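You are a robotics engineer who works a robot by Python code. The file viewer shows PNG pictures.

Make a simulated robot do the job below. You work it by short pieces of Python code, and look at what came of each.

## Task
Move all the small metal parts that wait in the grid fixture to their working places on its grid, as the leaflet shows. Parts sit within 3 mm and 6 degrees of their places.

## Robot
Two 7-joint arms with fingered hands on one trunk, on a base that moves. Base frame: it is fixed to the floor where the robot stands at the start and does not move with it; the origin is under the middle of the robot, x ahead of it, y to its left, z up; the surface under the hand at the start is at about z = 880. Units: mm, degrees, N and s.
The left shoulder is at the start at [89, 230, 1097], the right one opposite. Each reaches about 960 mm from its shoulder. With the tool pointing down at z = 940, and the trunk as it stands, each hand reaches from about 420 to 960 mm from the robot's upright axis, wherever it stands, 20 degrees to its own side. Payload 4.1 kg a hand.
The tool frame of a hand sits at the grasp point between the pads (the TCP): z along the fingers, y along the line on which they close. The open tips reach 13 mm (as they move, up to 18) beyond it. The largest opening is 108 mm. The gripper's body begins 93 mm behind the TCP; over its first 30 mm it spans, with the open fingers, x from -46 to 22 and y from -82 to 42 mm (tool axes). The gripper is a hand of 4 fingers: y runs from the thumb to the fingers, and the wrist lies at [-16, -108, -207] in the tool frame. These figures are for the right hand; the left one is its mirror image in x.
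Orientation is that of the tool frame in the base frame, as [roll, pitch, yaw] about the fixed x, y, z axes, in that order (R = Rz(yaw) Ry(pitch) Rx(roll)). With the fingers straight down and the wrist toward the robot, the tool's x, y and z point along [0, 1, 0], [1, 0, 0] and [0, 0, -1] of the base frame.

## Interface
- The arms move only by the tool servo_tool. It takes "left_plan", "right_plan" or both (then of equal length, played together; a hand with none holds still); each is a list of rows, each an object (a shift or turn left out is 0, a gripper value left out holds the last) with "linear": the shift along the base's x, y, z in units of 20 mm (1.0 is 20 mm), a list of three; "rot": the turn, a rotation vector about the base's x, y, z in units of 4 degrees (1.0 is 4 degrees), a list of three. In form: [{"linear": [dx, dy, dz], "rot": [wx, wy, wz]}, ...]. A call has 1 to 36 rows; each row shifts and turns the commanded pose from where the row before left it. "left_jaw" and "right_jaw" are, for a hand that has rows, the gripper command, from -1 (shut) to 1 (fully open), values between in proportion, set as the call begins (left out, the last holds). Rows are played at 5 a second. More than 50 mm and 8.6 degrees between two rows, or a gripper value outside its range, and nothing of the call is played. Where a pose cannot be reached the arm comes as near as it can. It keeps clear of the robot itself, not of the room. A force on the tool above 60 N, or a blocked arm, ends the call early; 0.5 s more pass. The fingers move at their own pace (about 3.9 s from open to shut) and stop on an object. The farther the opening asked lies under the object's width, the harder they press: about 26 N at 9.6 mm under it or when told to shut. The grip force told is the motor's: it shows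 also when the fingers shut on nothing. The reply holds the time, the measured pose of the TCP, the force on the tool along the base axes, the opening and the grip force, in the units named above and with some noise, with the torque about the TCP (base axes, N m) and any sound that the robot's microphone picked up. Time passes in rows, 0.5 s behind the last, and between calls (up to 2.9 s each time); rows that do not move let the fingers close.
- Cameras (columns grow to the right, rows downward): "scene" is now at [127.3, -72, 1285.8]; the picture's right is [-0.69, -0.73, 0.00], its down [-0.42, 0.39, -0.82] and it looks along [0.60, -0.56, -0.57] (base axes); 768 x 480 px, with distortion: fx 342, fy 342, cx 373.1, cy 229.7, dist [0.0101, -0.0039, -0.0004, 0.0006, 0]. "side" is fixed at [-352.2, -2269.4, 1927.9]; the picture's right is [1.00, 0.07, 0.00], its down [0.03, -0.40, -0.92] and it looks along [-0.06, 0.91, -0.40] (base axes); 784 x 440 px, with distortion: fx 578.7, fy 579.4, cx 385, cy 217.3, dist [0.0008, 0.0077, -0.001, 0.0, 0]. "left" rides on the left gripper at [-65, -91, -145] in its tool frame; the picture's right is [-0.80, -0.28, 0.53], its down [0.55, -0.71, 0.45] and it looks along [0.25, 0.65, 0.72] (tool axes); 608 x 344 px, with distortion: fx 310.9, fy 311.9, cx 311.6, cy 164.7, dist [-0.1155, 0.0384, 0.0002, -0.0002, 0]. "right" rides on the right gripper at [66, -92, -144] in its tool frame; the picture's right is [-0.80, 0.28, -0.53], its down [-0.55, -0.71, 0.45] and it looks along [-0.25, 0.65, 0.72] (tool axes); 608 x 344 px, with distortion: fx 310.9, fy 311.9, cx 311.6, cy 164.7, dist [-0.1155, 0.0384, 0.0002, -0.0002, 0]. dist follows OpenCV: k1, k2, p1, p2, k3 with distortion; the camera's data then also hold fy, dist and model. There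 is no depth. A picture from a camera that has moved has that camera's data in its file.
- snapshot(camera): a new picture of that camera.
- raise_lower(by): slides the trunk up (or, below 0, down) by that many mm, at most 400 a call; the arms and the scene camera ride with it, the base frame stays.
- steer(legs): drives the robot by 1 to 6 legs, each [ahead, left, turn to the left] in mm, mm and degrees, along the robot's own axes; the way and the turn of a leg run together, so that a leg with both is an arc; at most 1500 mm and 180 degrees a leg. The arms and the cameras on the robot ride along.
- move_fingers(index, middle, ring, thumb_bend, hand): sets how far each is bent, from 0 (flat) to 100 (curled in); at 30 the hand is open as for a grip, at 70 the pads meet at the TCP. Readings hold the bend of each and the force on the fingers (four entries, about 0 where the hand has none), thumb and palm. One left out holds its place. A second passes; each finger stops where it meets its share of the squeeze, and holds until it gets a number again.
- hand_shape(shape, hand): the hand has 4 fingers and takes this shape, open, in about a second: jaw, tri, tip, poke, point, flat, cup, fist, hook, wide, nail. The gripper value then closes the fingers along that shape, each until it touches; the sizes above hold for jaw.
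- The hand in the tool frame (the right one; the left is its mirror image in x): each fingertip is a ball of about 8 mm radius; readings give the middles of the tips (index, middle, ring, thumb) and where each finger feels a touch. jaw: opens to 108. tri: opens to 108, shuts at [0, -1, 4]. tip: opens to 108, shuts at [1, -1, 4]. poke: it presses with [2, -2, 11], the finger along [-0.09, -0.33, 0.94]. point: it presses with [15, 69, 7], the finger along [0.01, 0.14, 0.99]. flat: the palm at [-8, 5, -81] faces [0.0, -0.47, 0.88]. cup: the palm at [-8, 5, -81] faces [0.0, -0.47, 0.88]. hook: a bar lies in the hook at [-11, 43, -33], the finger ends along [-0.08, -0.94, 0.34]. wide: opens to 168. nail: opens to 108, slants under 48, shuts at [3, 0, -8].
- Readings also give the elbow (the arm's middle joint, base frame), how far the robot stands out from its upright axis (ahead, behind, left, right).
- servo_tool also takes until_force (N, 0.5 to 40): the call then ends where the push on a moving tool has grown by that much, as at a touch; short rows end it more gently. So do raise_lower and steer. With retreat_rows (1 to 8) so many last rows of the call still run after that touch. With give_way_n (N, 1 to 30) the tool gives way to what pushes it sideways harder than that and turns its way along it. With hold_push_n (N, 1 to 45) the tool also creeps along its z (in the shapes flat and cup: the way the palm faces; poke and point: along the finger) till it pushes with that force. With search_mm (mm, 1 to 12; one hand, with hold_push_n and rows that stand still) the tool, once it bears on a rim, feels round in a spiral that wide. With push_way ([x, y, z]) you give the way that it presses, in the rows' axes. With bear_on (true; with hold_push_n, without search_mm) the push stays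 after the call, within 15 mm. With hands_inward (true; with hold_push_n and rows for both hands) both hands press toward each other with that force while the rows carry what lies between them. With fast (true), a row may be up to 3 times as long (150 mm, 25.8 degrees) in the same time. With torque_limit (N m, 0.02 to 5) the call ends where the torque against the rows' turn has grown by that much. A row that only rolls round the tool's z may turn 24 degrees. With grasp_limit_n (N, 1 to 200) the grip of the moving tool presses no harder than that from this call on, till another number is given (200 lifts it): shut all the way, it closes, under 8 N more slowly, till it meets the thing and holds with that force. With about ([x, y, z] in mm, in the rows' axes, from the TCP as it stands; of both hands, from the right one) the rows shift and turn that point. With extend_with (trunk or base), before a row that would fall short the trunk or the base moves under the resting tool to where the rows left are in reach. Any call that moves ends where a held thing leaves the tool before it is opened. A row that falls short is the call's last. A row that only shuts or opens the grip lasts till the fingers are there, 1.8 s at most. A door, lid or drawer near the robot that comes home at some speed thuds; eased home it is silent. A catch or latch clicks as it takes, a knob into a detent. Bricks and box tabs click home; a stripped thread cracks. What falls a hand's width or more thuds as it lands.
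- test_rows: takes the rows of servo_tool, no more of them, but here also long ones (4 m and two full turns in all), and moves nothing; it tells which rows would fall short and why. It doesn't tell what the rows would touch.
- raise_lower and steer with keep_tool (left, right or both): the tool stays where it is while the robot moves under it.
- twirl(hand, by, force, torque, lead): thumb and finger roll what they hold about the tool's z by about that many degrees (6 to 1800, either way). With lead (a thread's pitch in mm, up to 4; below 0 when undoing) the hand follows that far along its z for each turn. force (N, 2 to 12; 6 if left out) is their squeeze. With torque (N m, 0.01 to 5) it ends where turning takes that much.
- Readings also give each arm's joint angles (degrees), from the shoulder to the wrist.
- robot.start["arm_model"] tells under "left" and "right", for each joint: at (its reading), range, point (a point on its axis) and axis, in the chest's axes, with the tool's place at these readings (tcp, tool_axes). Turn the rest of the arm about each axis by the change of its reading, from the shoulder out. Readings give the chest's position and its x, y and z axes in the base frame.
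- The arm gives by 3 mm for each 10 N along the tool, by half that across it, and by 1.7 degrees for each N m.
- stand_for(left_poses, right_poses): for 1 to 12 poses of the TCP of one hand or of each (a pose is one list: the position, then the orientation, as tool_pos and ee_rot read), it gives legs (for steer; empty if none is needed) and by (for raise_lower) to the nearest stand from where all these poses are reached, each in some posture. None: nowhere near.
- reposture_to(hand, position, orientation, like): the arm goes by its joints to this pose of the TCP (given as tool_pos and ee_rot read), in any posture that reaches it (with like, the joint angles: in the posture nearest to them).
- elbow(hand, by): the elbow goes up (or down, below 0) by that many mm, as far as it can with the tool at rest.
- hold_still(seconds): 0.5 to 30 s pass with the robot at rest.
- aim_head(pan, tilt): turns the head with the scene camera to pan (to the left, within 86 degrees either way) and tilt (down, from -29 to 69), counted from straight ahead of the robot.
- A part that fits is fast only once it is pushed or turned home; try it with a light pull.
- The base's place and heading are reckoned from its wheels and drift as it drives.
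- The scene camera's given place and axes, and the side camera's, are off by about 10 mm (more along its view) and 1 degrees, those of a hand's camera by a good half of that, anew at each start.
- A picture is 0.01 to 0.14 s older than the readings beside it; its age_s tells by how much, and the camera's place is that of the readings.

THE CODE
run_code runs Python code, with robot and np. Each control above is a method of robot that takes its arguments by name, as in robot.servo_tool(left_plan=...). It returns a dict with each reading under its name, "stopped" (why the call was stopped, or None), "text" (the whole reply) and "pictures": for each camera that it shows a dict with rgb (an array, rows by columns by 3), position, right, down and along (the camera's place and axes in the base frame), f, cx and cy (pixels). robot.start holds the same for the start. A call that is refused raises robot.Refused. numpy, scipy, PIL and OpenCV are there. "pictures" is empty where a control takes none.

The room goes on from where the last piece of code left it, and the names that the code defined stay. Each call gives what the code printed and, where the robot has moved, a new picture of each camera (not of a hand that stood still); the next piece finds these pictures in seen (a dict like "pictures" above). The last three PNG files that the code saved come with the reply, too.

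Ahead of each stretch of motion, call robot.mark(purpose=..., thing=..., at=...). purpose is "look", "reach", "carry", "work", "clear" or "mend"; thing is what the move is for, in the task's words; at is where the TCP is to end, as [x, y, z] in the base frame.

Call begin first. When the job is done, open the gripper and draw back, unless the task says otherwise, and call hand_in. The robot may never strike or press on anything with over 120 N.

Request:
begin()

```text
The code runs in /workdir/runs/start0.
t: 0.0
left_tool_pos: [625.5, -82.7, 1172.7]
left_ee_rot: [-179.9, -0.1, 89.9]
left_force: [0.3, 0.5, 0.8]
left_ft_torque: [0.01, 0.0, -0.02]
left_opening: 107.4
left_gripper_force: 0.1
left_shape: jaw
left_bend: [30.0, 30.0, 30.0, 30.0]
left_finger forces: [0.1, 0.1, 0.1, 0.0, 0.1, 0.1]
left_fingertips: [[-9.4, 60.8, 4.3], [10.2, 61.8, 3.9], [27.9, 61.9, -0.3], [6.7, -61.0, 1.9]]
left_joint angles: [118.0, 32.4, -69.2, 68.8, -97.5, 92.2, -118.3]
left_elbow: [416.2, 240.9, 1295.2]
right_tool_pos: [401.3, -542.4, 1132.8]
right_ee_rot: [-180.0, -0.1, 90.0]
right_force: [-0.9, 0.3, -0.3]
right_ft_torque: [0.0, 0.0, 0.01]
right_opening: 107.6
right_gripper_force: 0.2
right_shape: jaw
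right_bend: [30.0, 30.0, 30.0, 30.0]
right_finger forces: [0.1, 0.0, 0.0, 0.1, 0.0, 0.0]
right_fingertips: [[9.0, 60.2, 4.1], [-10.5, 62.5, 4.6], [-28.6, 61.9, 0.2], [-7.4, -61.4, 1.8]]
right_joint angles: [-8.6, 89.1, 59.4, 119.7, 97.9, -101.8, 28.0]
right_elbow: [68.1, -621.5, 1086.0]
trunk travel left (down, up): [-573.0, 367.0]
robot x, y, heading: [-2.3, 1.9, -0.1]
stands out: [707.0, 289.0, 315.0, 695.0]
chest position: [2.7, -2.3, 1066.1]
chest axes: [[1.0, 0.0, -0.0031], [0.0, 1.0, 0.0023], [0.0031, -0.0023, 1.0]]
head pan, tilt: [-43.3, 34.6]
at 0 s; pictures: scene, right, left, side
```

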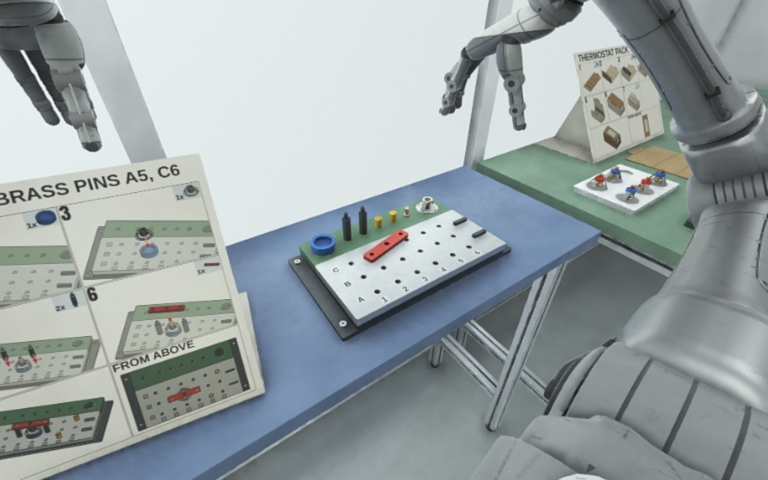

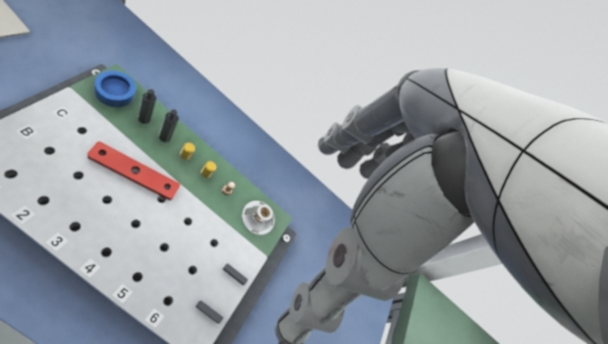

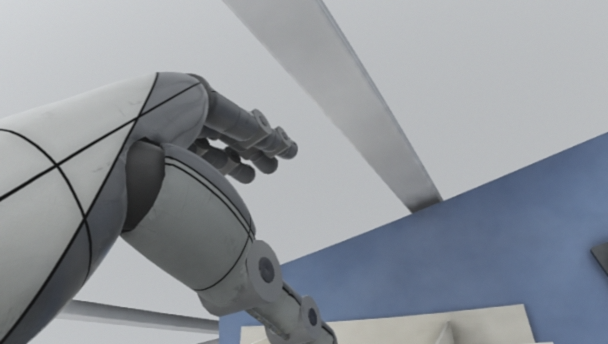

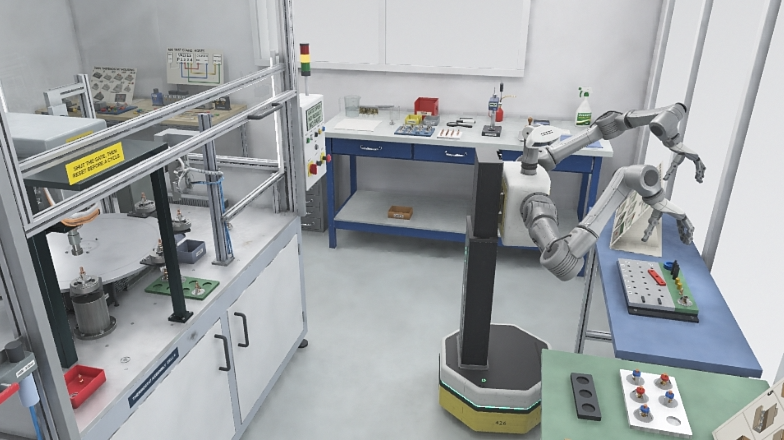

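```python
import cv2, json
from PIL import Image
print(robot.start.keys())
print(robot.start['arm_model'])
for k,p in robot.start['pictures'].items():
    print(k,{a:b for a,b in p.items() if a!='rgb'})
def save(img,name,scale=1,box=None):
    if isinstance(img,dict): img=img['rgb']
    if box is not None:
        img=img[box[1]:box[3],box[0]:box[2]]
    im=cv2.resize(img,None,fx=scale,fy=scale,interpolation=cv2.INTER_CUBIC)
    Image.fromarray(im).save(name)
P0=robot.start['pictures']
robot.mark(purpose="look",thing="leaflet",at=[401,-542,1133])
r=robot.aim_head(pan=2,tilt=35)
print(r['text'])
L1=r['pictures']['scene']
save(L1,'leaf.png',2)
```

```text
dict_keys(['stopped', 'text', 't', 'left_tool_pos', 'left_ee_rot', 'left_force', 'left_ft_torque', 'left_opening', 'left_gripper_force', 'left_shape', 'left_bend', 'left_finger forces', 'left_fingertips', 'left_joint angles', 'left_elbow', 'right_tool_pos', 'right_ee_rot', 'right_force', 'right_ft_torque', 'right_opening', 'right_gripper_force', 'right_shape', 'right_bend', 'right_finger forces', 'right_fingertips', 'right_joint angles', 'right_elbow', 'trunk travel left (down, up)', 'robot x, y, heading', 'stands out', 'chest position', 'chest axes', 'head pan, tilt', 'pictures', 'arm_model'])
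{'left': {'at': [118.01, 32.39, -69.21, 68.79, -97.46, 92.21, -118.3], 'range': [[-66.0, 170.0], [-23.0, 147.0], [-147.0, 147.0], [2.0, 144.0], [-164.0, 164.0], [-115.0, 115.0], [-172.0, 172.0]], 'point': [[66.6, 168.2, 0.1], [85.7, 232.4, 30.6], [183.4, 245.9, 89.5], [412.9, 246.3, 231.5], [474.7, 168.2, 278.9], [508.4, -60.0, 316.3], [541.7, -60.2, 272.5]], 'axis': [[0.0009, -0.956, -0.2933], [-0.4724, -0.2589, 0.8425], [-0.8503, -0.1178, -0.5129], [0.524, -0.0983, -0.8461], [-0.3536, 0.8786, -0.321], [0.7003, 0.4762, 0.5319], [-0.6061, 0.0028, 0.7954]], 'slides': [False, False, False, False, False, False, False], 'tcp': [617.7, -77.0, 109.9], 'tool_axes': [[-0.0002, 1.0, -0.0037], [1.0, 0.0002, 0.0053], [0.0053, -0.0037, -1.0]]}, 'right': {'at': [-8.56, 89.07, 59.41, 119.67, 97.94, -101.77, 28.0], 'range': [[-66.0, 170.0], [-23.0, 147.0], [-147.0, 147.0], [2.0, 144.0], [-164.0, 164.0], [-115.0, 115.0], [-172.0, 172.0]], 'point': [[66.6, -163.2, 0.9], [63.4, -236.7, 1.3], [58.1, -351.4, 0.1], [65.3, -620.3, 21.8], [133.3, -599.4, 106.1], [284.3, -553.2, 278.5], [317.6, -553.3, 234.7]], 'axis': [[-0.0009, -0.9546, 0.2978], [-0.9893, 0.0443, 0.139], [-0.0463, -0.9989, -0.0107], [-0.7811, 0.0295, 0.6236], [0.5639, 0.4621, 0.6844], [0.3734, -0.8819, 0.2878], [0.6061, -0.003, -0.7954]], 'slides': [False, False, False, False, False, False, False], 'tcp': [393.6, -537.8, 72.0], 'tool_axes': [[0.0, 1.0, -0.0038], [1.0, 0.0, 0.0054], [0.0054, -0.0038, -1.0]]}}
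scene {'position': array([ 127.3,  -72. , 1285.8]), 'right': array([-6.857e-01, -7.279e-01,  5.000e-04]), 'down': array([-0.4161,  0.3914, -0.8208]), 'along': array([ 0.5973, -0.563 , -0.5712]), 'f': 342.0, 'cx': 373.1, 'cy': 229.7, 'fy': 342.0, 'dist': array([ 0.0101, -0.0039, -0.0004,  0.0006,  0.    ]), 'model': 'radial', 'age_s': 0.05}
right {'position': array([ 309.5, -475.7, 1277.2]), 'right': array([ 0.2844, -0.7981,  0.5312]), 'down': array([-0.7058, -0.5492, -0.4474]), 'along': array([ 0.6487, -0.2477, -0.7195]), 'f': 310.9, 'cx': 311.6, 'cy': 164.7, 'fy': 311.9, 'dist': array([-0.1155,  0.0384,  0.0002, -0.0002,  0.    ]), 'model': 'radial', 'age_s': 0.049}
left {'position': array([ 533.5, -146.9, 1314.9]), 'right': array([-0.2843, -0.797 , -0.5329]), 'down': array([-0.7071,  0.5497, -0.4449]), 'along': array([ 0.6475,  0.2504, -0.7197]), 'f': 310.9, 'cx': 311.6, 'cy': 164.7, 'fy': 311.9, 'dist': array([-0.1155,  0.0384,  0.0002, -0.0002,  0.    ]), 'model': 'radial', 'age_s': 0.049}
side {'position': array([ -352.2, -2269.4,  1927.9]), 'right': array([0.9976, 0.0694, 0.    ]), 'down': array([ 0.0279, -0.4014, -0.9155]), 'along': array([-0.0636,  0.9133, -0.4024]), 'f': 578.7, 'cx': 385.0, 'cy': 217.3, 'fy': 579.4, 'dist': array([ 0.0008,  0.0077, -0.001 ,  0.    ,  0.    ]), 'model': 'radial', 'age_s': 0.044}
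t: 1.5
left_tool_pos: [625.4, -82.6, 1172.8]
left_ee_rot: [-179.9, -0.1, 89.9]
left_force: [-1.2, 0.6, 0.2]
left_ft_torque: [-0.01, 0.01, -0.02]
left_opening: 107.4
left_gripper_force: 0.0
left_shape: jaw
left_bend: [30.0, 30.0, 30.0, 30.0]
left_finger forces: [0.0, 0.0, 0.1, 0.1, 0.0, 0.0]
left_fingertips: [[-9.4, 60.8, 4.3], [10.2, 61.8, 3.9], [27.9, 61.9, -0.3], [6.7, -61.0, 1.9]]
left_joint angles: [118.0, 32.4, -69.2, 68.7, -97.4, 92.3, -118.4]
left_elbow: [416.2, 240.9, 1295.2]
right_tool_pos: [401.1, -542.2, 1132.5]
right_ee_rot: [-180.0, -0.1, 90.0]
right_force: [-0.3, 0.3, 0.9]
right_ft_torque: [0.01, -0.04, 0.01]
right_opening: 107.6
right_gripper_force: 0.0
right_shape: jaw
right_bend: [30.0, 30.0, 30.0, 30.0]
right_finger forces: [0.1, 0.1, 0.0, 0.0, 0.0, 0.0]
right_fingertips: [[9.0, 60.2, 4.1], [-10.5, 62.5, 4.6], [-28.6, 61.9, 0.2], [-7.4, -61.4, 1.8]]
right_joint angles: [-8.6, 89.0, 59.4, 119.7, 98.0, -101.8, 28.0]
right_elbow: [68.1, -621.5, 1086.0]
trunk travel left (down, up): [-573.0, 367.0]
robot x, y, heading: [-2.3, 1.9, -0.1]
stands out: [707.0, 289.0, 315.0, 695.0]
chest position: [2.7, -2.3, 1066.1]
chest axes: [[1.0, 0.0, -0.0031], [0.0, 1.0, 0.0023], [0.0031, -0.0023, 1.0]]
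head pan, tilt: [1.9, 35.1]
Traceback (most recent call last):
  File "code1", line 18, in <module>
    L1=r['pictures']['scene']
       ~~~~~~~~~~~~~^^^^^^^^^
KeyError: 'scene'
at 2 s; pictures: scene, side
```

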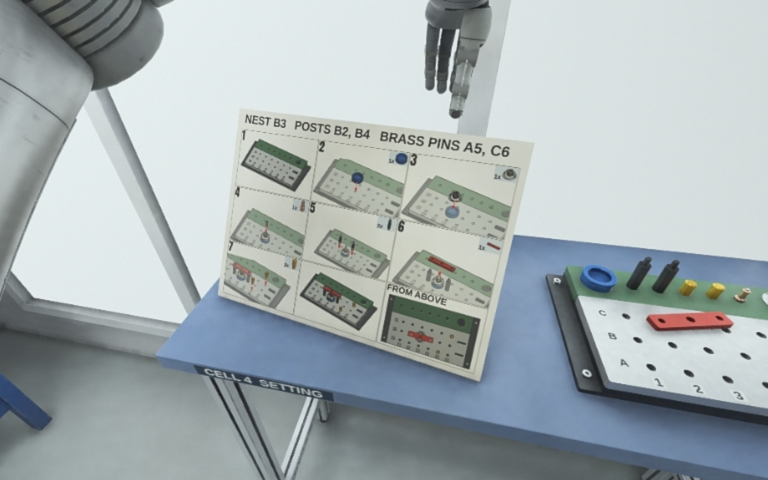

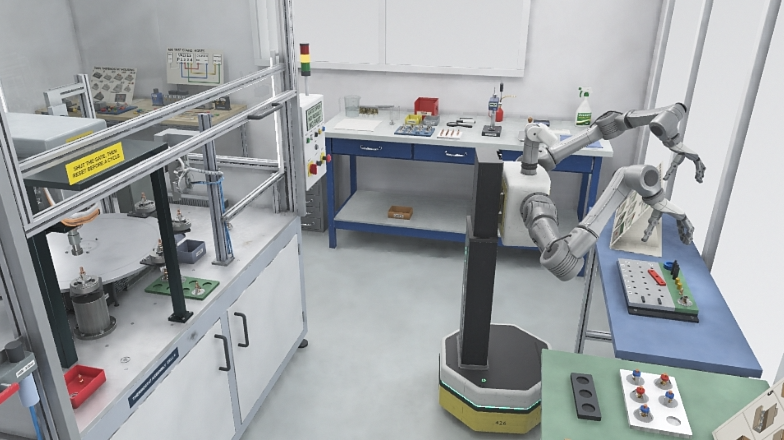

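```python
def snap(cam,n=1):
    ps=[]
    for i in range(n):
        r=robot.snapshot(camera=cam)
        ps.append(r['pictures'][cam])
    p=dict(ps[-1])
    p['rgb']=np.clip(np.mean([q['rgb'].astype(float) for q in ps],0)+.5,0,255).astype(np.uint8)
    for k in ('position','right','down','along'):
        p[k]=np.mean([q[k] for q in ps],0)
    return p
r=robot.snapshot(camera='scene'); print(r.keys(), r['text'])
L1=snap('scene',6)
print({a:b for a,b in L1.items() if a!='rgb'})
save(L1,'leaf.png',4,(205,95,545,390))
save(P0['scene'],'leaf0.png',4,(0,140,280,480))
R0=snap('right',6)
save(R0,'r0.png',4,(0,40,320,344))
```

```text
dict_keys(['stopped', 'text', 'taken', 'pictures']) taken
{'position': array([1.5440e+02, 4.0000e-01, 1.2852e+03]), 'right': array([ 0.0338, -0.9994, -0.0024]), 'down': array([-0.5766, -0.0175, -0.8168]), 'along': array([ 0.8163,  0.029 , -0.5768]), 'f': 342.0, 'cx': 373.1, 'cy': 229.7, 'fy': 342.0, 'dist': array([ 0.0101, -0.0039, -0.0004,  0.0006,  0.    ]), 'model': 'radial', 'age_s': 0.047}
at 2 s; pictures: leaf.png, leaf0.png, r0.png
```

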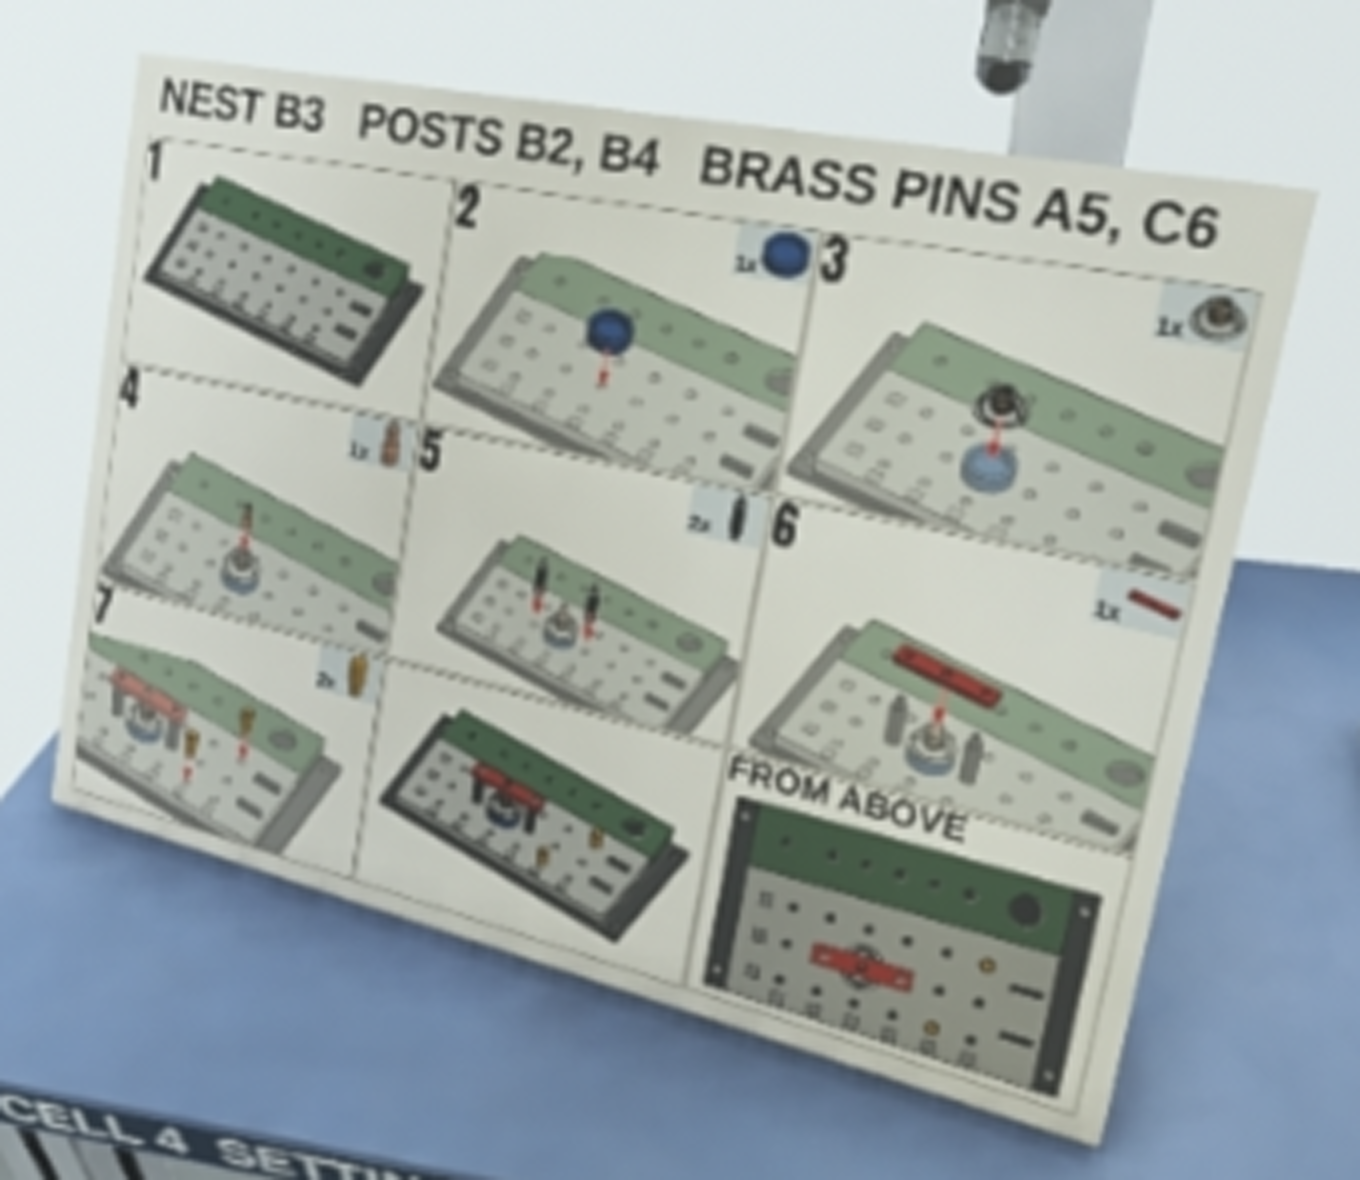

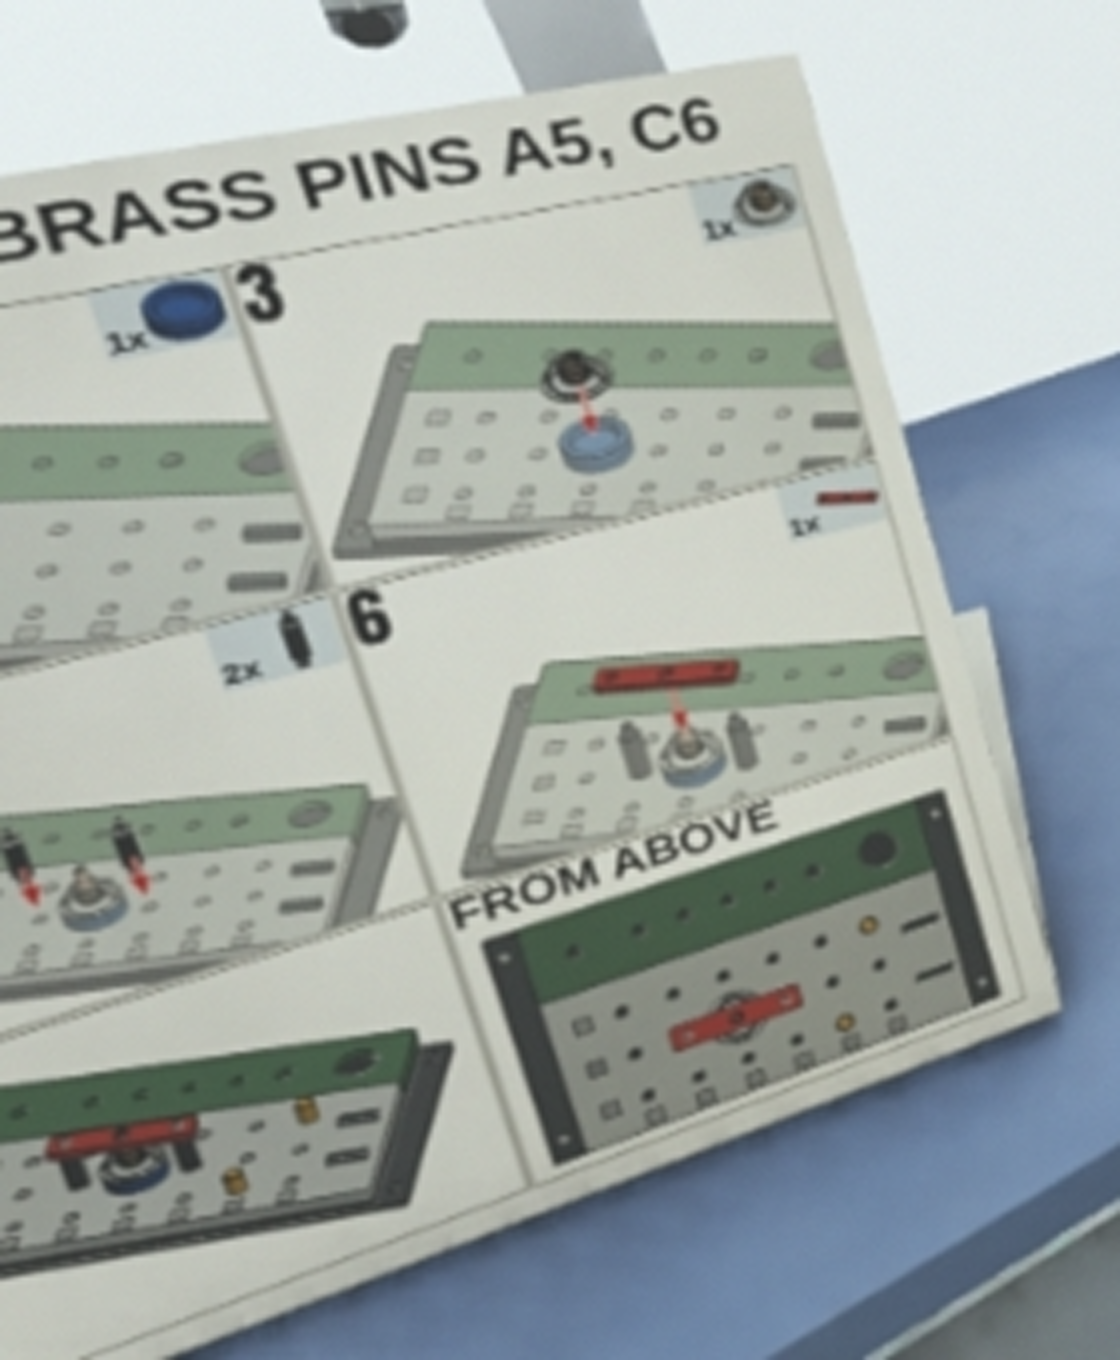

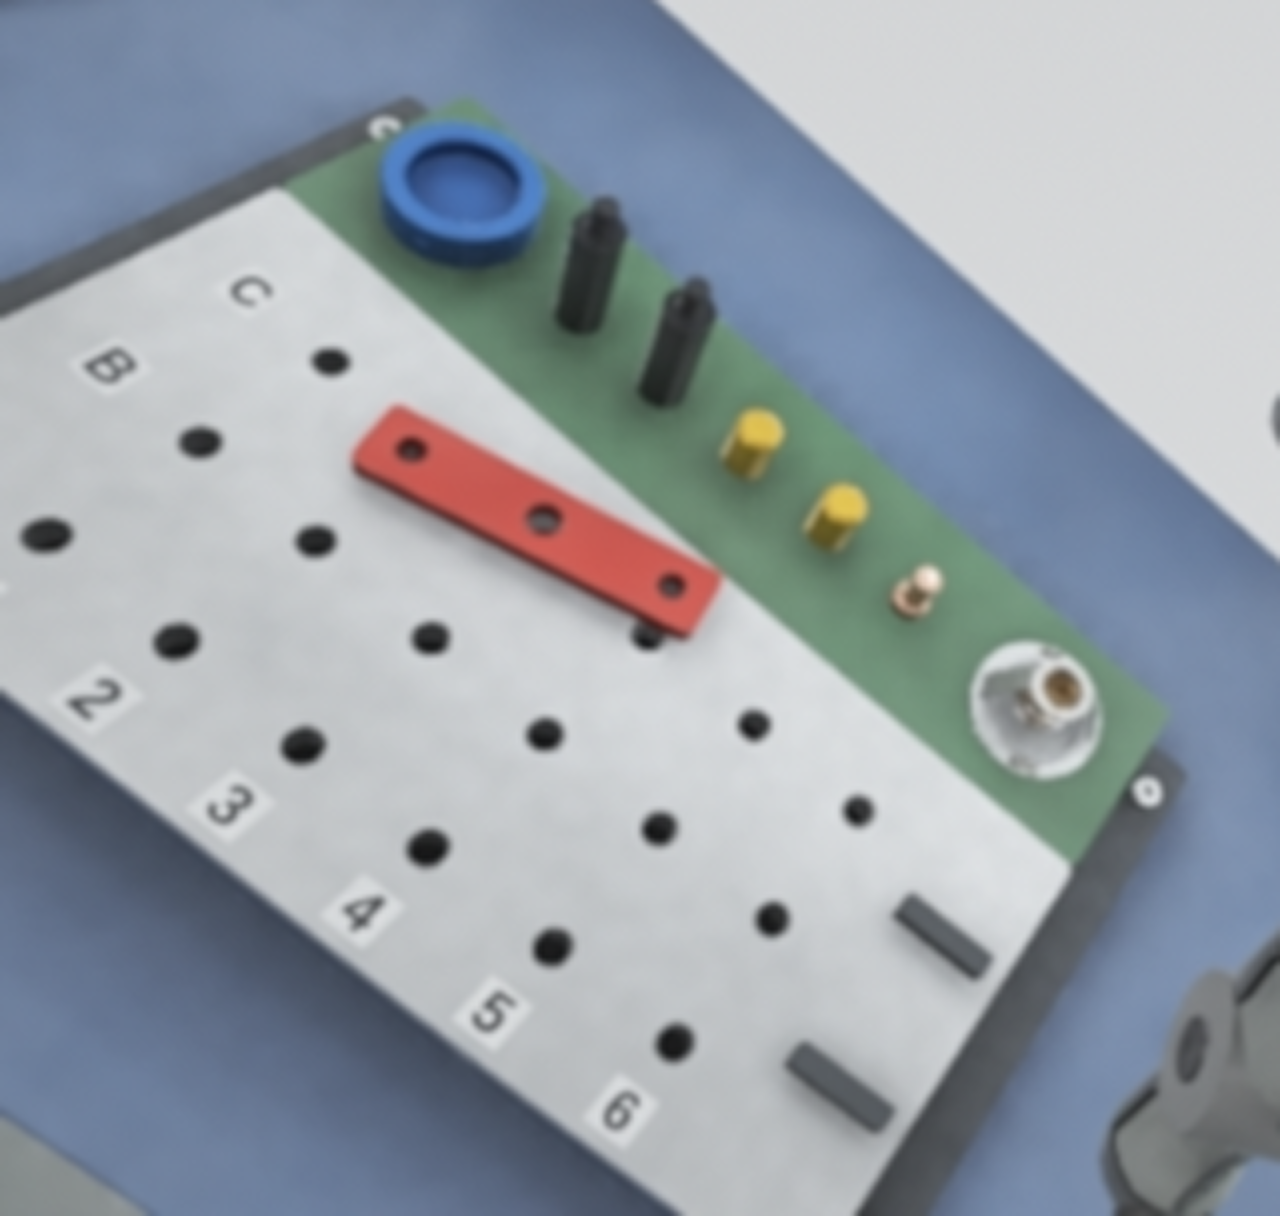

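```python
robot.mark(purpose="look",thing="grid fixture",at=[401,-542,1133])
r=robot.aim_head(pan=-42,tilt=38)
S1=snap('scene',8)
print({a:b for a,b in S1.items() if a!='rgb'})
def KD(p):
    return np.array([[p['f'],0,p['cx']],[0,p['fy'],p['cy']],[0,0,1.]]),np.array(p['dist'],float)
def Rc(p):
    M=np.array([p['right'],p['down'],p['along']],float)
    U,_,Vt=np.linalg.svd(M); return U@Vt
def ray(p,uv):
    K,D=KD(p)
    n=cv2.undistortPointsIter(np.array(uv,float).reshape(-1,1,2),K,D,None,None,(3,50,1e-9)).reshape(-1,2)
    d=np.c_[n,np.ones(len(n))]@Rc(p)
    return d/np.linalg.norm(d,axis=1,keepdims=True)
def onz(p,uv,z):
    d=ray(p,uv); t=(z-p['position'][2])/d[:,2]
    return p['position']+d*t[:,None]
def proj(p,X):
    K,D=KD(p)
    Xc=(np.array(X,float).reshape(-1,3)-p['position'])@Rc(p).T
    uv,_=cv2.projectPoints(Xc,np.zeros(3),np.zeros(3),K,D)
    return uv.reshape(-1,2)
def tri(ps,uvs):
    A=np.zeros((3,3));b=np.zeros(3)
    for p,uv in zip(ps,uvs):
        d=ray(p,uv)[0];M=np.eye(3)-np.outer(d,d);A+=M;b+=M@p['position']
    X=np.linalg.solve(A,b)
    return X,[np.round(proj(p,X)[0]-uv,1) for p,uv in zip(ps,uvs)]
save(S1,'s1.png',6,(285,155,535,330))
save(L1,'s2.png',6,(535,235,768,430))
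```

```text
{'position': array([ 127.2,  -68.5, 1280. ]), 'right': array([-6.675e-01, -7.446e-01,  3.000e-04]), 'down': array([-0.4608,  0.4127, -0.7857]), 'along': array([ 0.5849, -0.5246, -0.6186]), 'f': 342.0, 'cx': 373.1, 'cy': 229.7, 'fy': 342.0, 'dist': array([ 0.0101, -0.0039, -0.0004,  0.0006,  0.    ]), 'model': 'radial', 'age_s': 0.024}
at 3 s; pictures: scene, side, s1.png, s2.png
```

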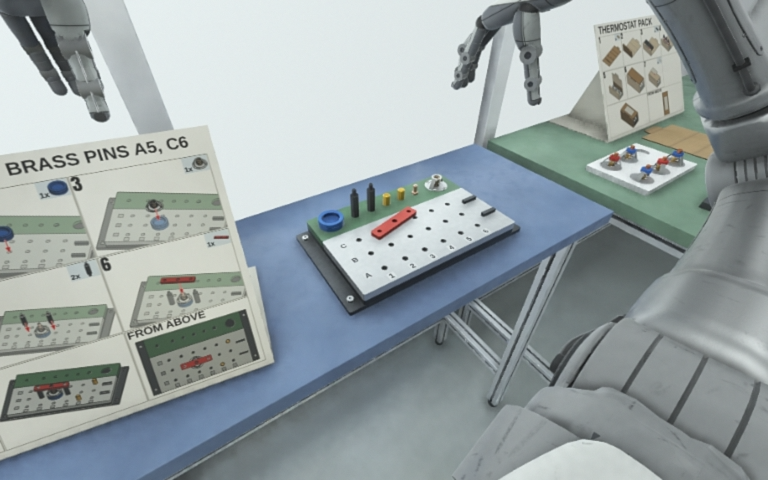

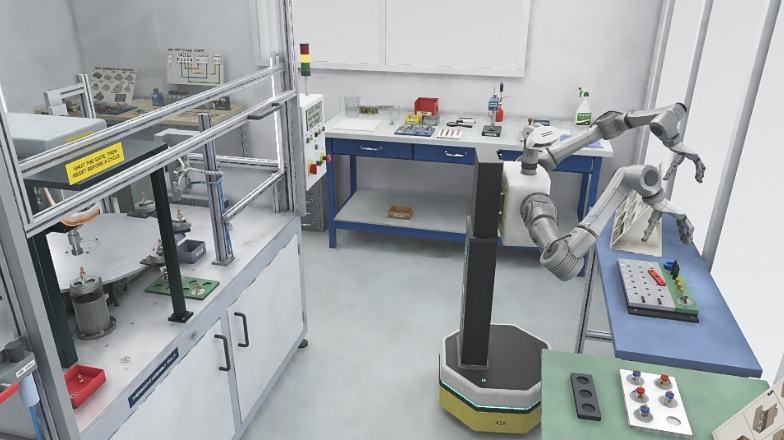

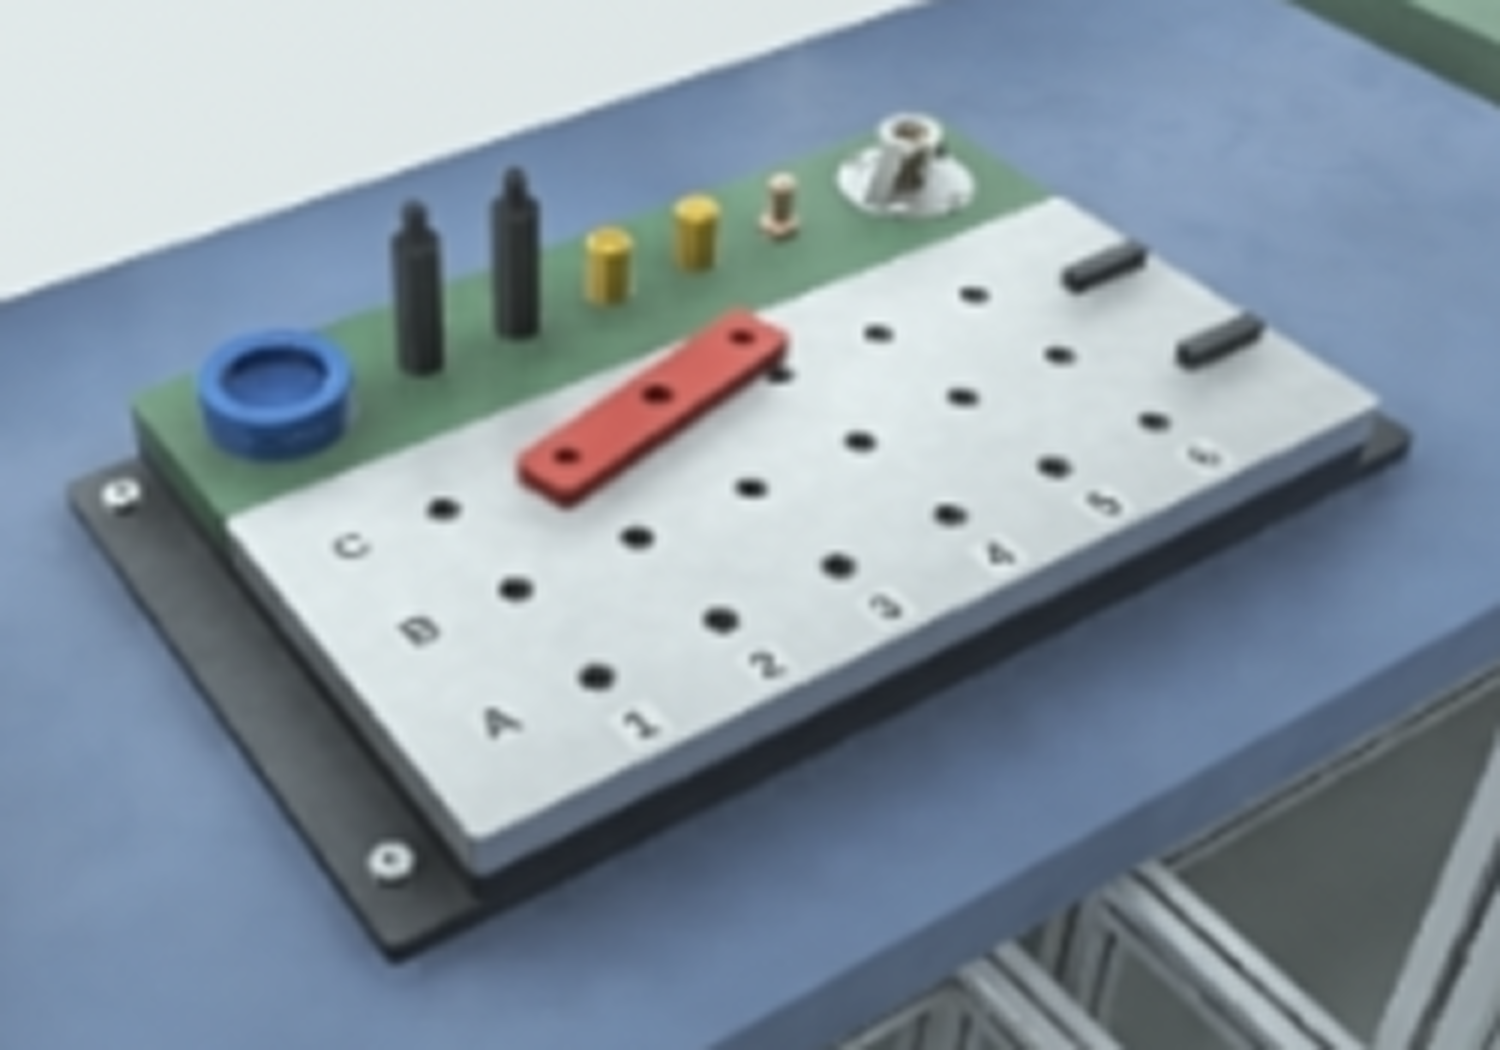

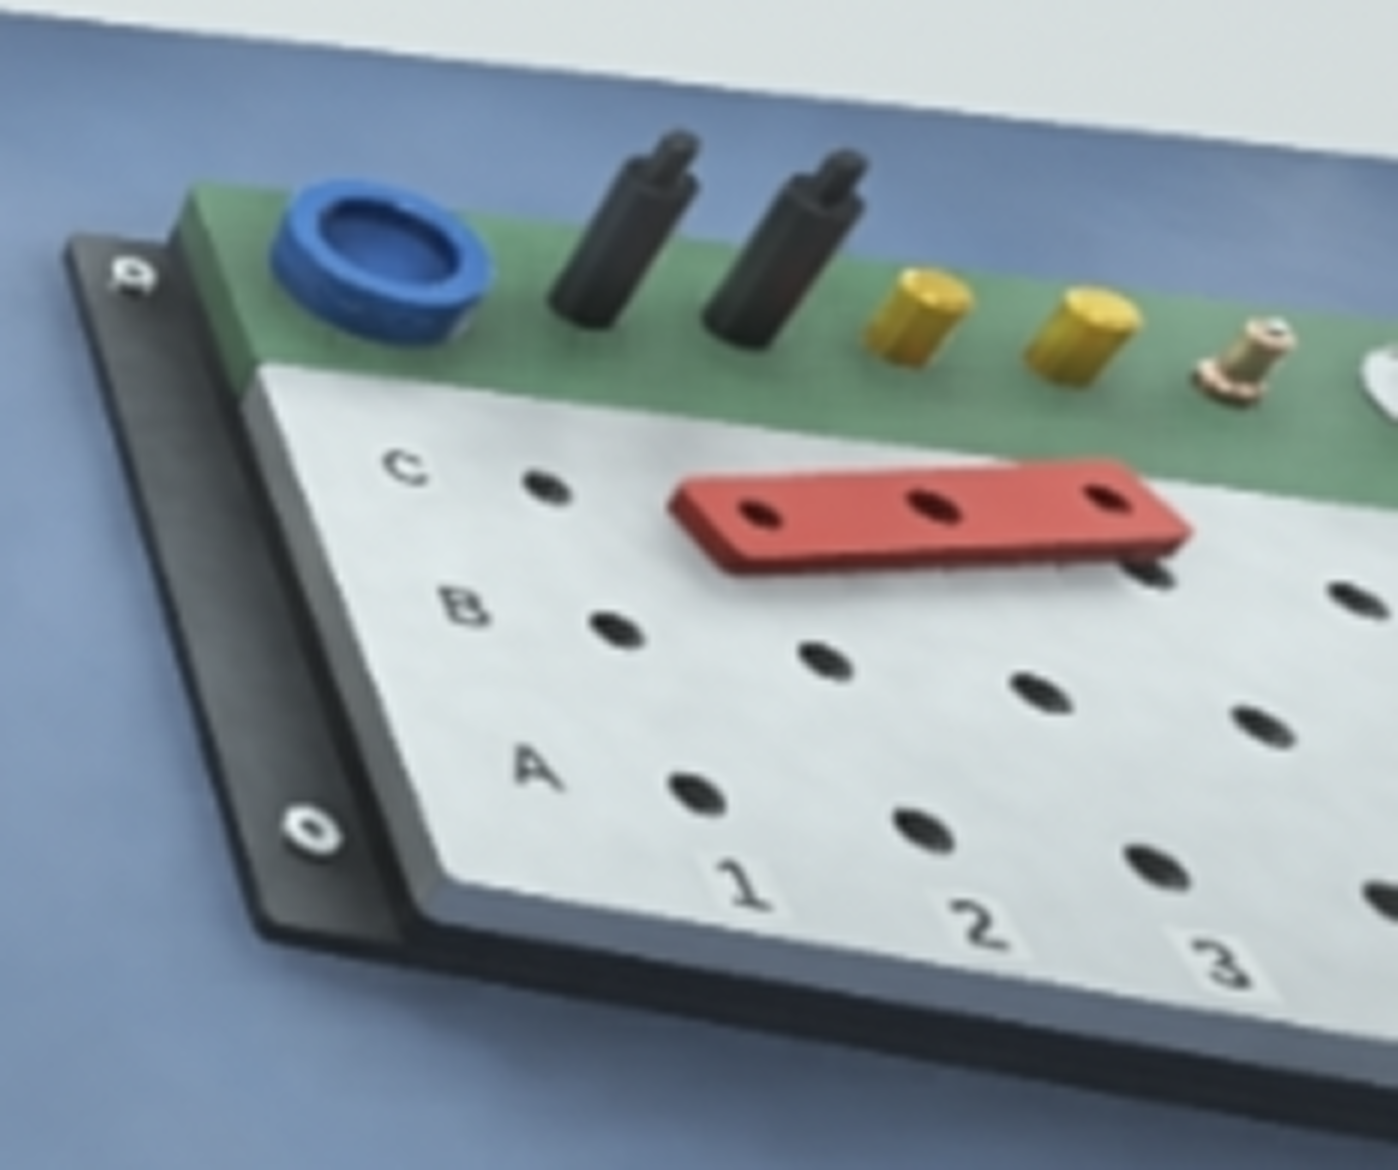

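```python
from scipy.optimize import least_squares
from scipy.spatial.transform import Rotation as Rot
np.set_printoptions(precision=2,suppress=True,linewidth=150)
def ub(uv,scale,box): return (np.array(uv,float)+.5)/scale-.5+np.array(box[:2])
def cen(p,uv,r=7):
    g=p['rgb'].astype(float).mean(2)
    uv=np.array(uv,float)
    for it in range(3):
        x,y=int(round(uv[0])),int(round(uv[1]))
        if x-r<0 or y-r<0 or x+r+1>g.shape[1] or y+r+1>g.shape[0]: return None
        w=g[y-r:y+r+1,x-r:x+r+1]
        Y,X=np.mgrid[y-r:y+r+1,x-r:x+r+1]
        bg=np.percentile(w,85); lo=w.min()
        ww=np.clip(((bg-w)/(bg-lo+1e-6)-.25)/.5,0,1)*(np.hypot(X-uv[0],Y-uv[1])<=r)
        uv=np.array([(ww*X).sum(),(ww*Y).sum()])/ww.sum()
    return uv
hR={'A1':(46,535),'A2':(176,641),'A3':(302,745),'A4':(428,848),'A5':(552,947),'A6':(674,1042),'B1':(200,442),'B2':(315,541),'B3':(430,638),'B4':(545,734),'B5':(659,829),'B6':(772,919),'C1':(330,361),'C5':(754,725),'C6':(858,810)}
hS={'A1':(596,677),'A2':(720,620),'A3':(838,566),'A4':(950,515),'A5':(1053,467),'A6':(1154,421),'B1':(515,589),'B2':(636,538),'B3':(751,488),'B4':(860,441),'B5':(962,397),'B6':(1059,355),'C1':(442,509),'C5':(878,333),'C6':(974,294)}
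hL={'A1':(697,793),'A2':(923,830),'A3':(1157,868),'B1':(617,629),'B2':(825,661),'B3':(1041,693),'B4':(1262,726),'C1':(547,487),'C5':(1358,600)}
oR={k:cen(R0,ub(v,4,(0,40)),9) for k,v in hR.items()}
oS={k:cen(S1,ub(v,6,(285,155)),5) for k,v in hS.items()}
oL={k:cen(L1,ub(v,6,(535,235)),6) for k,v in hL.items()}
for k in hR:
    X,e=tri([R0,S1],[oR[k],oS[k]]); print(k,X,e)
def G(k,pitch=40.):  # fixture coords: x toward row C, y toward column 1, origin B3
    return np.array([('ABC'.index(k[0])-1)*pitch,-(int(k[1])-3)*pitch,0.])
def pnp(p,obs,pitch=40.):
    ks=[k for k in obs if obs[k] is not None]
    K,D=KD(p)
    X=np.array([G(k,pitch) for k in ks]);U=np.array([obs[k] for k in ks])
    ok,rv,tv=cv2.solvePnP(X,U,K,D,flags=cv2.SOLVEPNP_IPPE)
    rv,tv=cv2.solvePnPRefineLM(X,U,K,D,rv,tv)
    R,_=cv2.Rodrigues(rv)
    q=dict(p);q['position']=(-R.T@tv).ravel();q['right'],q['down'],q['along']=R
    e=proj(q,X)-U
    Rw=Rc(p).T@R; tw=p['position']-Rw@q['position']
    print('rms',np.sqrt((e**2).mean()),'fixture at',tw,Rot.from_matrix(Rw).as_euler('xyz',degrees=True))
    return q
R0f=pnp(R0,oR);S1f=pnp(S1,oS);L1f=pnp(L1,oL)
```

```text
A1 [ 393.01 -321.65  924.1 ] [array([-2.3,  6.4]), array([-3.5, -2.3])]
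A2 [ 386.72 -359.44  923.89] [array([-2. ,  6.2]), array([-3.4, -2.1])]
A3 [ 380.4  -397.28  923.75] [array([-1.7,  6.1]), array([-3.3, -1.8])]
A4 [ 373.99 -435.22  923.76] [array([-1.5,  6. ]), array([-3.2, -1.6])]
A5 [ 367.75 -473.24  923.33] [array([-1.2,  5.8]), array([-3.1, -1.3])]
A6 [ 361.23 -511.23  923.3 ] [array([-0.9,  5.8]), array([-3.1, -1.1])]
B1 [ 430.69 -328.42  924.45] [array([-1.8,  5.9]), array([-3.2, -2.4])]
B2 [ 424.27 -366.14  924.37] [array([-1.7,  5.9]), array([-3.2, -2.2])]
B3 [ 418.07 -403.86  924.23] [array([-1.5,  5.8]), array([-3.1, -2. ])]
B4 [ 411.57 -441.64  924.37] [array([-1.4,  5.7]), array([-3.1, -1.7])]
B5 [ 405.2  -479.56  924.23] [array([-1.1,  5.6]), array([-3. , -1.5])]
B6 [ 399.03 -517.41  924.06] [array([-0.9,  5.4]), array([-2.9, -1.3])]
C1 [ 468.09 -335.22  925.09] [array([-1.7,  5.7]), array([-3.1, -2.5])]
C5 [ 442.75 -485.97  924.78] [array([-1.1,  5.2]), array([-2.8, -1.7])]
C6 [ 436.33 -523.66  924.94] [array([-0.9,  5.2]), array([-2.8, -1.5])]
rms 0.05266688436610618 fixture at [ 428.02 -398.66  911.64] [ 0.37 -0.1  -9.64]
rms 0.047780339099529945 fixture at [ 427.03 -422.91  904.28] [-0.78 -0.17 -9.85]
rms 0.03969290603882507 fixture at [ 436.53 -412.69  908.26] [-0.4  -0.72 -9.86]
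at 3 s; pictures: none, as the robot has not moved
```

```python
def T3(name,a,b,c=None):
    ps=[];uv=[]
    if a: ps.append(R0f);uv.append(ub(a,4,(0,40)))
    if b: ps.append(S1f);uv.append(ub(b,6,(285,155)))
    if c: ps.append(L1f);uv.append(ub(c,6,(535,235)))
    X,e=tri(ps,uv);print(name,X,e);return X
T3('nest top',(463,180),(275,376),(384,243))
T3('post1 tip',(606,208),(414,209),(680,142))
T3('post2 tip',(698,289),(514,175),(848,162))
T3('brass1',(760,429),(609,241),(936,291))
T3('brass2',(844,505),(697,208),(1102,310))
T3('copper',(929,578),(782,183),(1272,331))
T3('steel top',(1062,687),(910,131))
T3('steel fl',(1036,709),(906,182))
T3('strap h1',(411,449),(567,456),(761,514))
T3('strap h2',(544,519),(656,394),(934,507))
T3('strap h3',(671,585),(741,337),(1107,499))
T3('corner',(279,186),(229,519),(260,365))
T3('corner2',(1072,868),(1059,196))
T3('green corner',(468,96),(133,402),(193,186))
T3('strap c',(397,403),(517,461),(686,480)) 
T3('strap c',(724,577),(742,309),(1114,459)) 
def ortho(p,z,name,x=(-90,140),y=(-200,140),s=4):
    xs=np.arange(x[1],x[0],-1/s);ys=np.arange(y[1],y[0],-1/s)
    Y,X=np.meshgrid(ys,xs)
    uv=proj(p,np.c_[X.ravel(),Y.ravel(),np.full(X.size,z)]).reshape(X.shape+(2,)).astype(np.float32)
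    im=cv2.remap(p['rgb'],uv[...,0],uv[...,1],cv2.INTER_CUBIC)
    for xx in range(int(np.ceil(x[0]/10))*10,int(x[1])+1,10):
        for yy in range(int(np.ceil(y[0]/10))*10,int(y[1])+1,10):
            cv2.circle(im,(int((y[1]-yy)*s),int((x[1]-xx)*s)),2 if xx%40==0 and yy%40==0 else 1,(255,0,255),-1)
    if name: Image.fromarray(im).save(name)
    return im
ortho(R0f,0,'o1.png');ortho(S1f,0,'o2.png')
save(R0,'r0.png',12,(170,130,290,245))
```

```text
nest top [104.54 100.26  14.82] [array([-0.1,  0.3]), array([-0.2,  0.2]), array([ 0.3, -0.3])]
post1 tip [105.03  49.82  56.02] [array([ 0. , -0.1]), array([-0.1,  0.1]), array([ 0.2, -0. ])]
post2 tip [105.    14.77  56.07] [array([-0. ,  0.1]), array([0.1, 0.2]), array([ 0. , -0.3])]
brass1 [105.09 -20.15  20.2 ] [array([-0.1,  0.3]), array([-0.1,  0.1]), array([ 0.1, -0.3])]
brass2 [104.79 -54.9   20.56] [array([ 0.1, -0.2]), array([0. , 0.3]), array([ 0.2, -0.2])]
copper [105.11 -89.98  19.42] [array([-0.1,  0.2]), array([-0. , -0.2]), array([-0.3,  0.2])]
steel top [ 104.92 -144.65   21.85] [array([-0.1,  0.3]), array([-0.1, -0.1])]
steel fl [ 104.18 -144.94    1.74] [array([-0.1,  0.3]), array([-0.2, -0.1])]
strap h1 [32.87 42.24  8.2 ] [array([-0.1,  0.2]), array([-0. , -0.1]), array([-0.1, -0.1])]
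strap h2 [43.11  3.56  7.97] [array([-0.1,  0.1]), array([0.1, 0. ]), array([-0.2, -0.2])]
strap h3 [ 52.83 -35.02   8.23] [array([-0.1,  0.2]), array([0., 0.]), array([-0.1, -0.2])]
corner [ 68.97 134.04   0.39] [array([-0.2,  0.7]), array([-0.3,  0. ]), array([ 0.1, -0.4])]
corner2 [  69.31 -184.75    0.51] [array([-0. ,  0.1]), array([-0.1, -0. ])]
green corner [138.19 133.84  -1.14] [array([-0.4,  1.1]), array([-0.3, -0.5]), array([-0.2, -0.3])]
strap c [39.73 55.1   8.32] [array([-0.2,  0.6]), array([-0.1, -0.6]), array([-0.5,  0.2])]
strap c [ 65.82 -44.02   8.  ] [array([0. , 0.2]), array([-0.4, -0.1]), array([0.6, 0.3])]
at 3 s; pictures: o1.png, o2.png, r0.png
```

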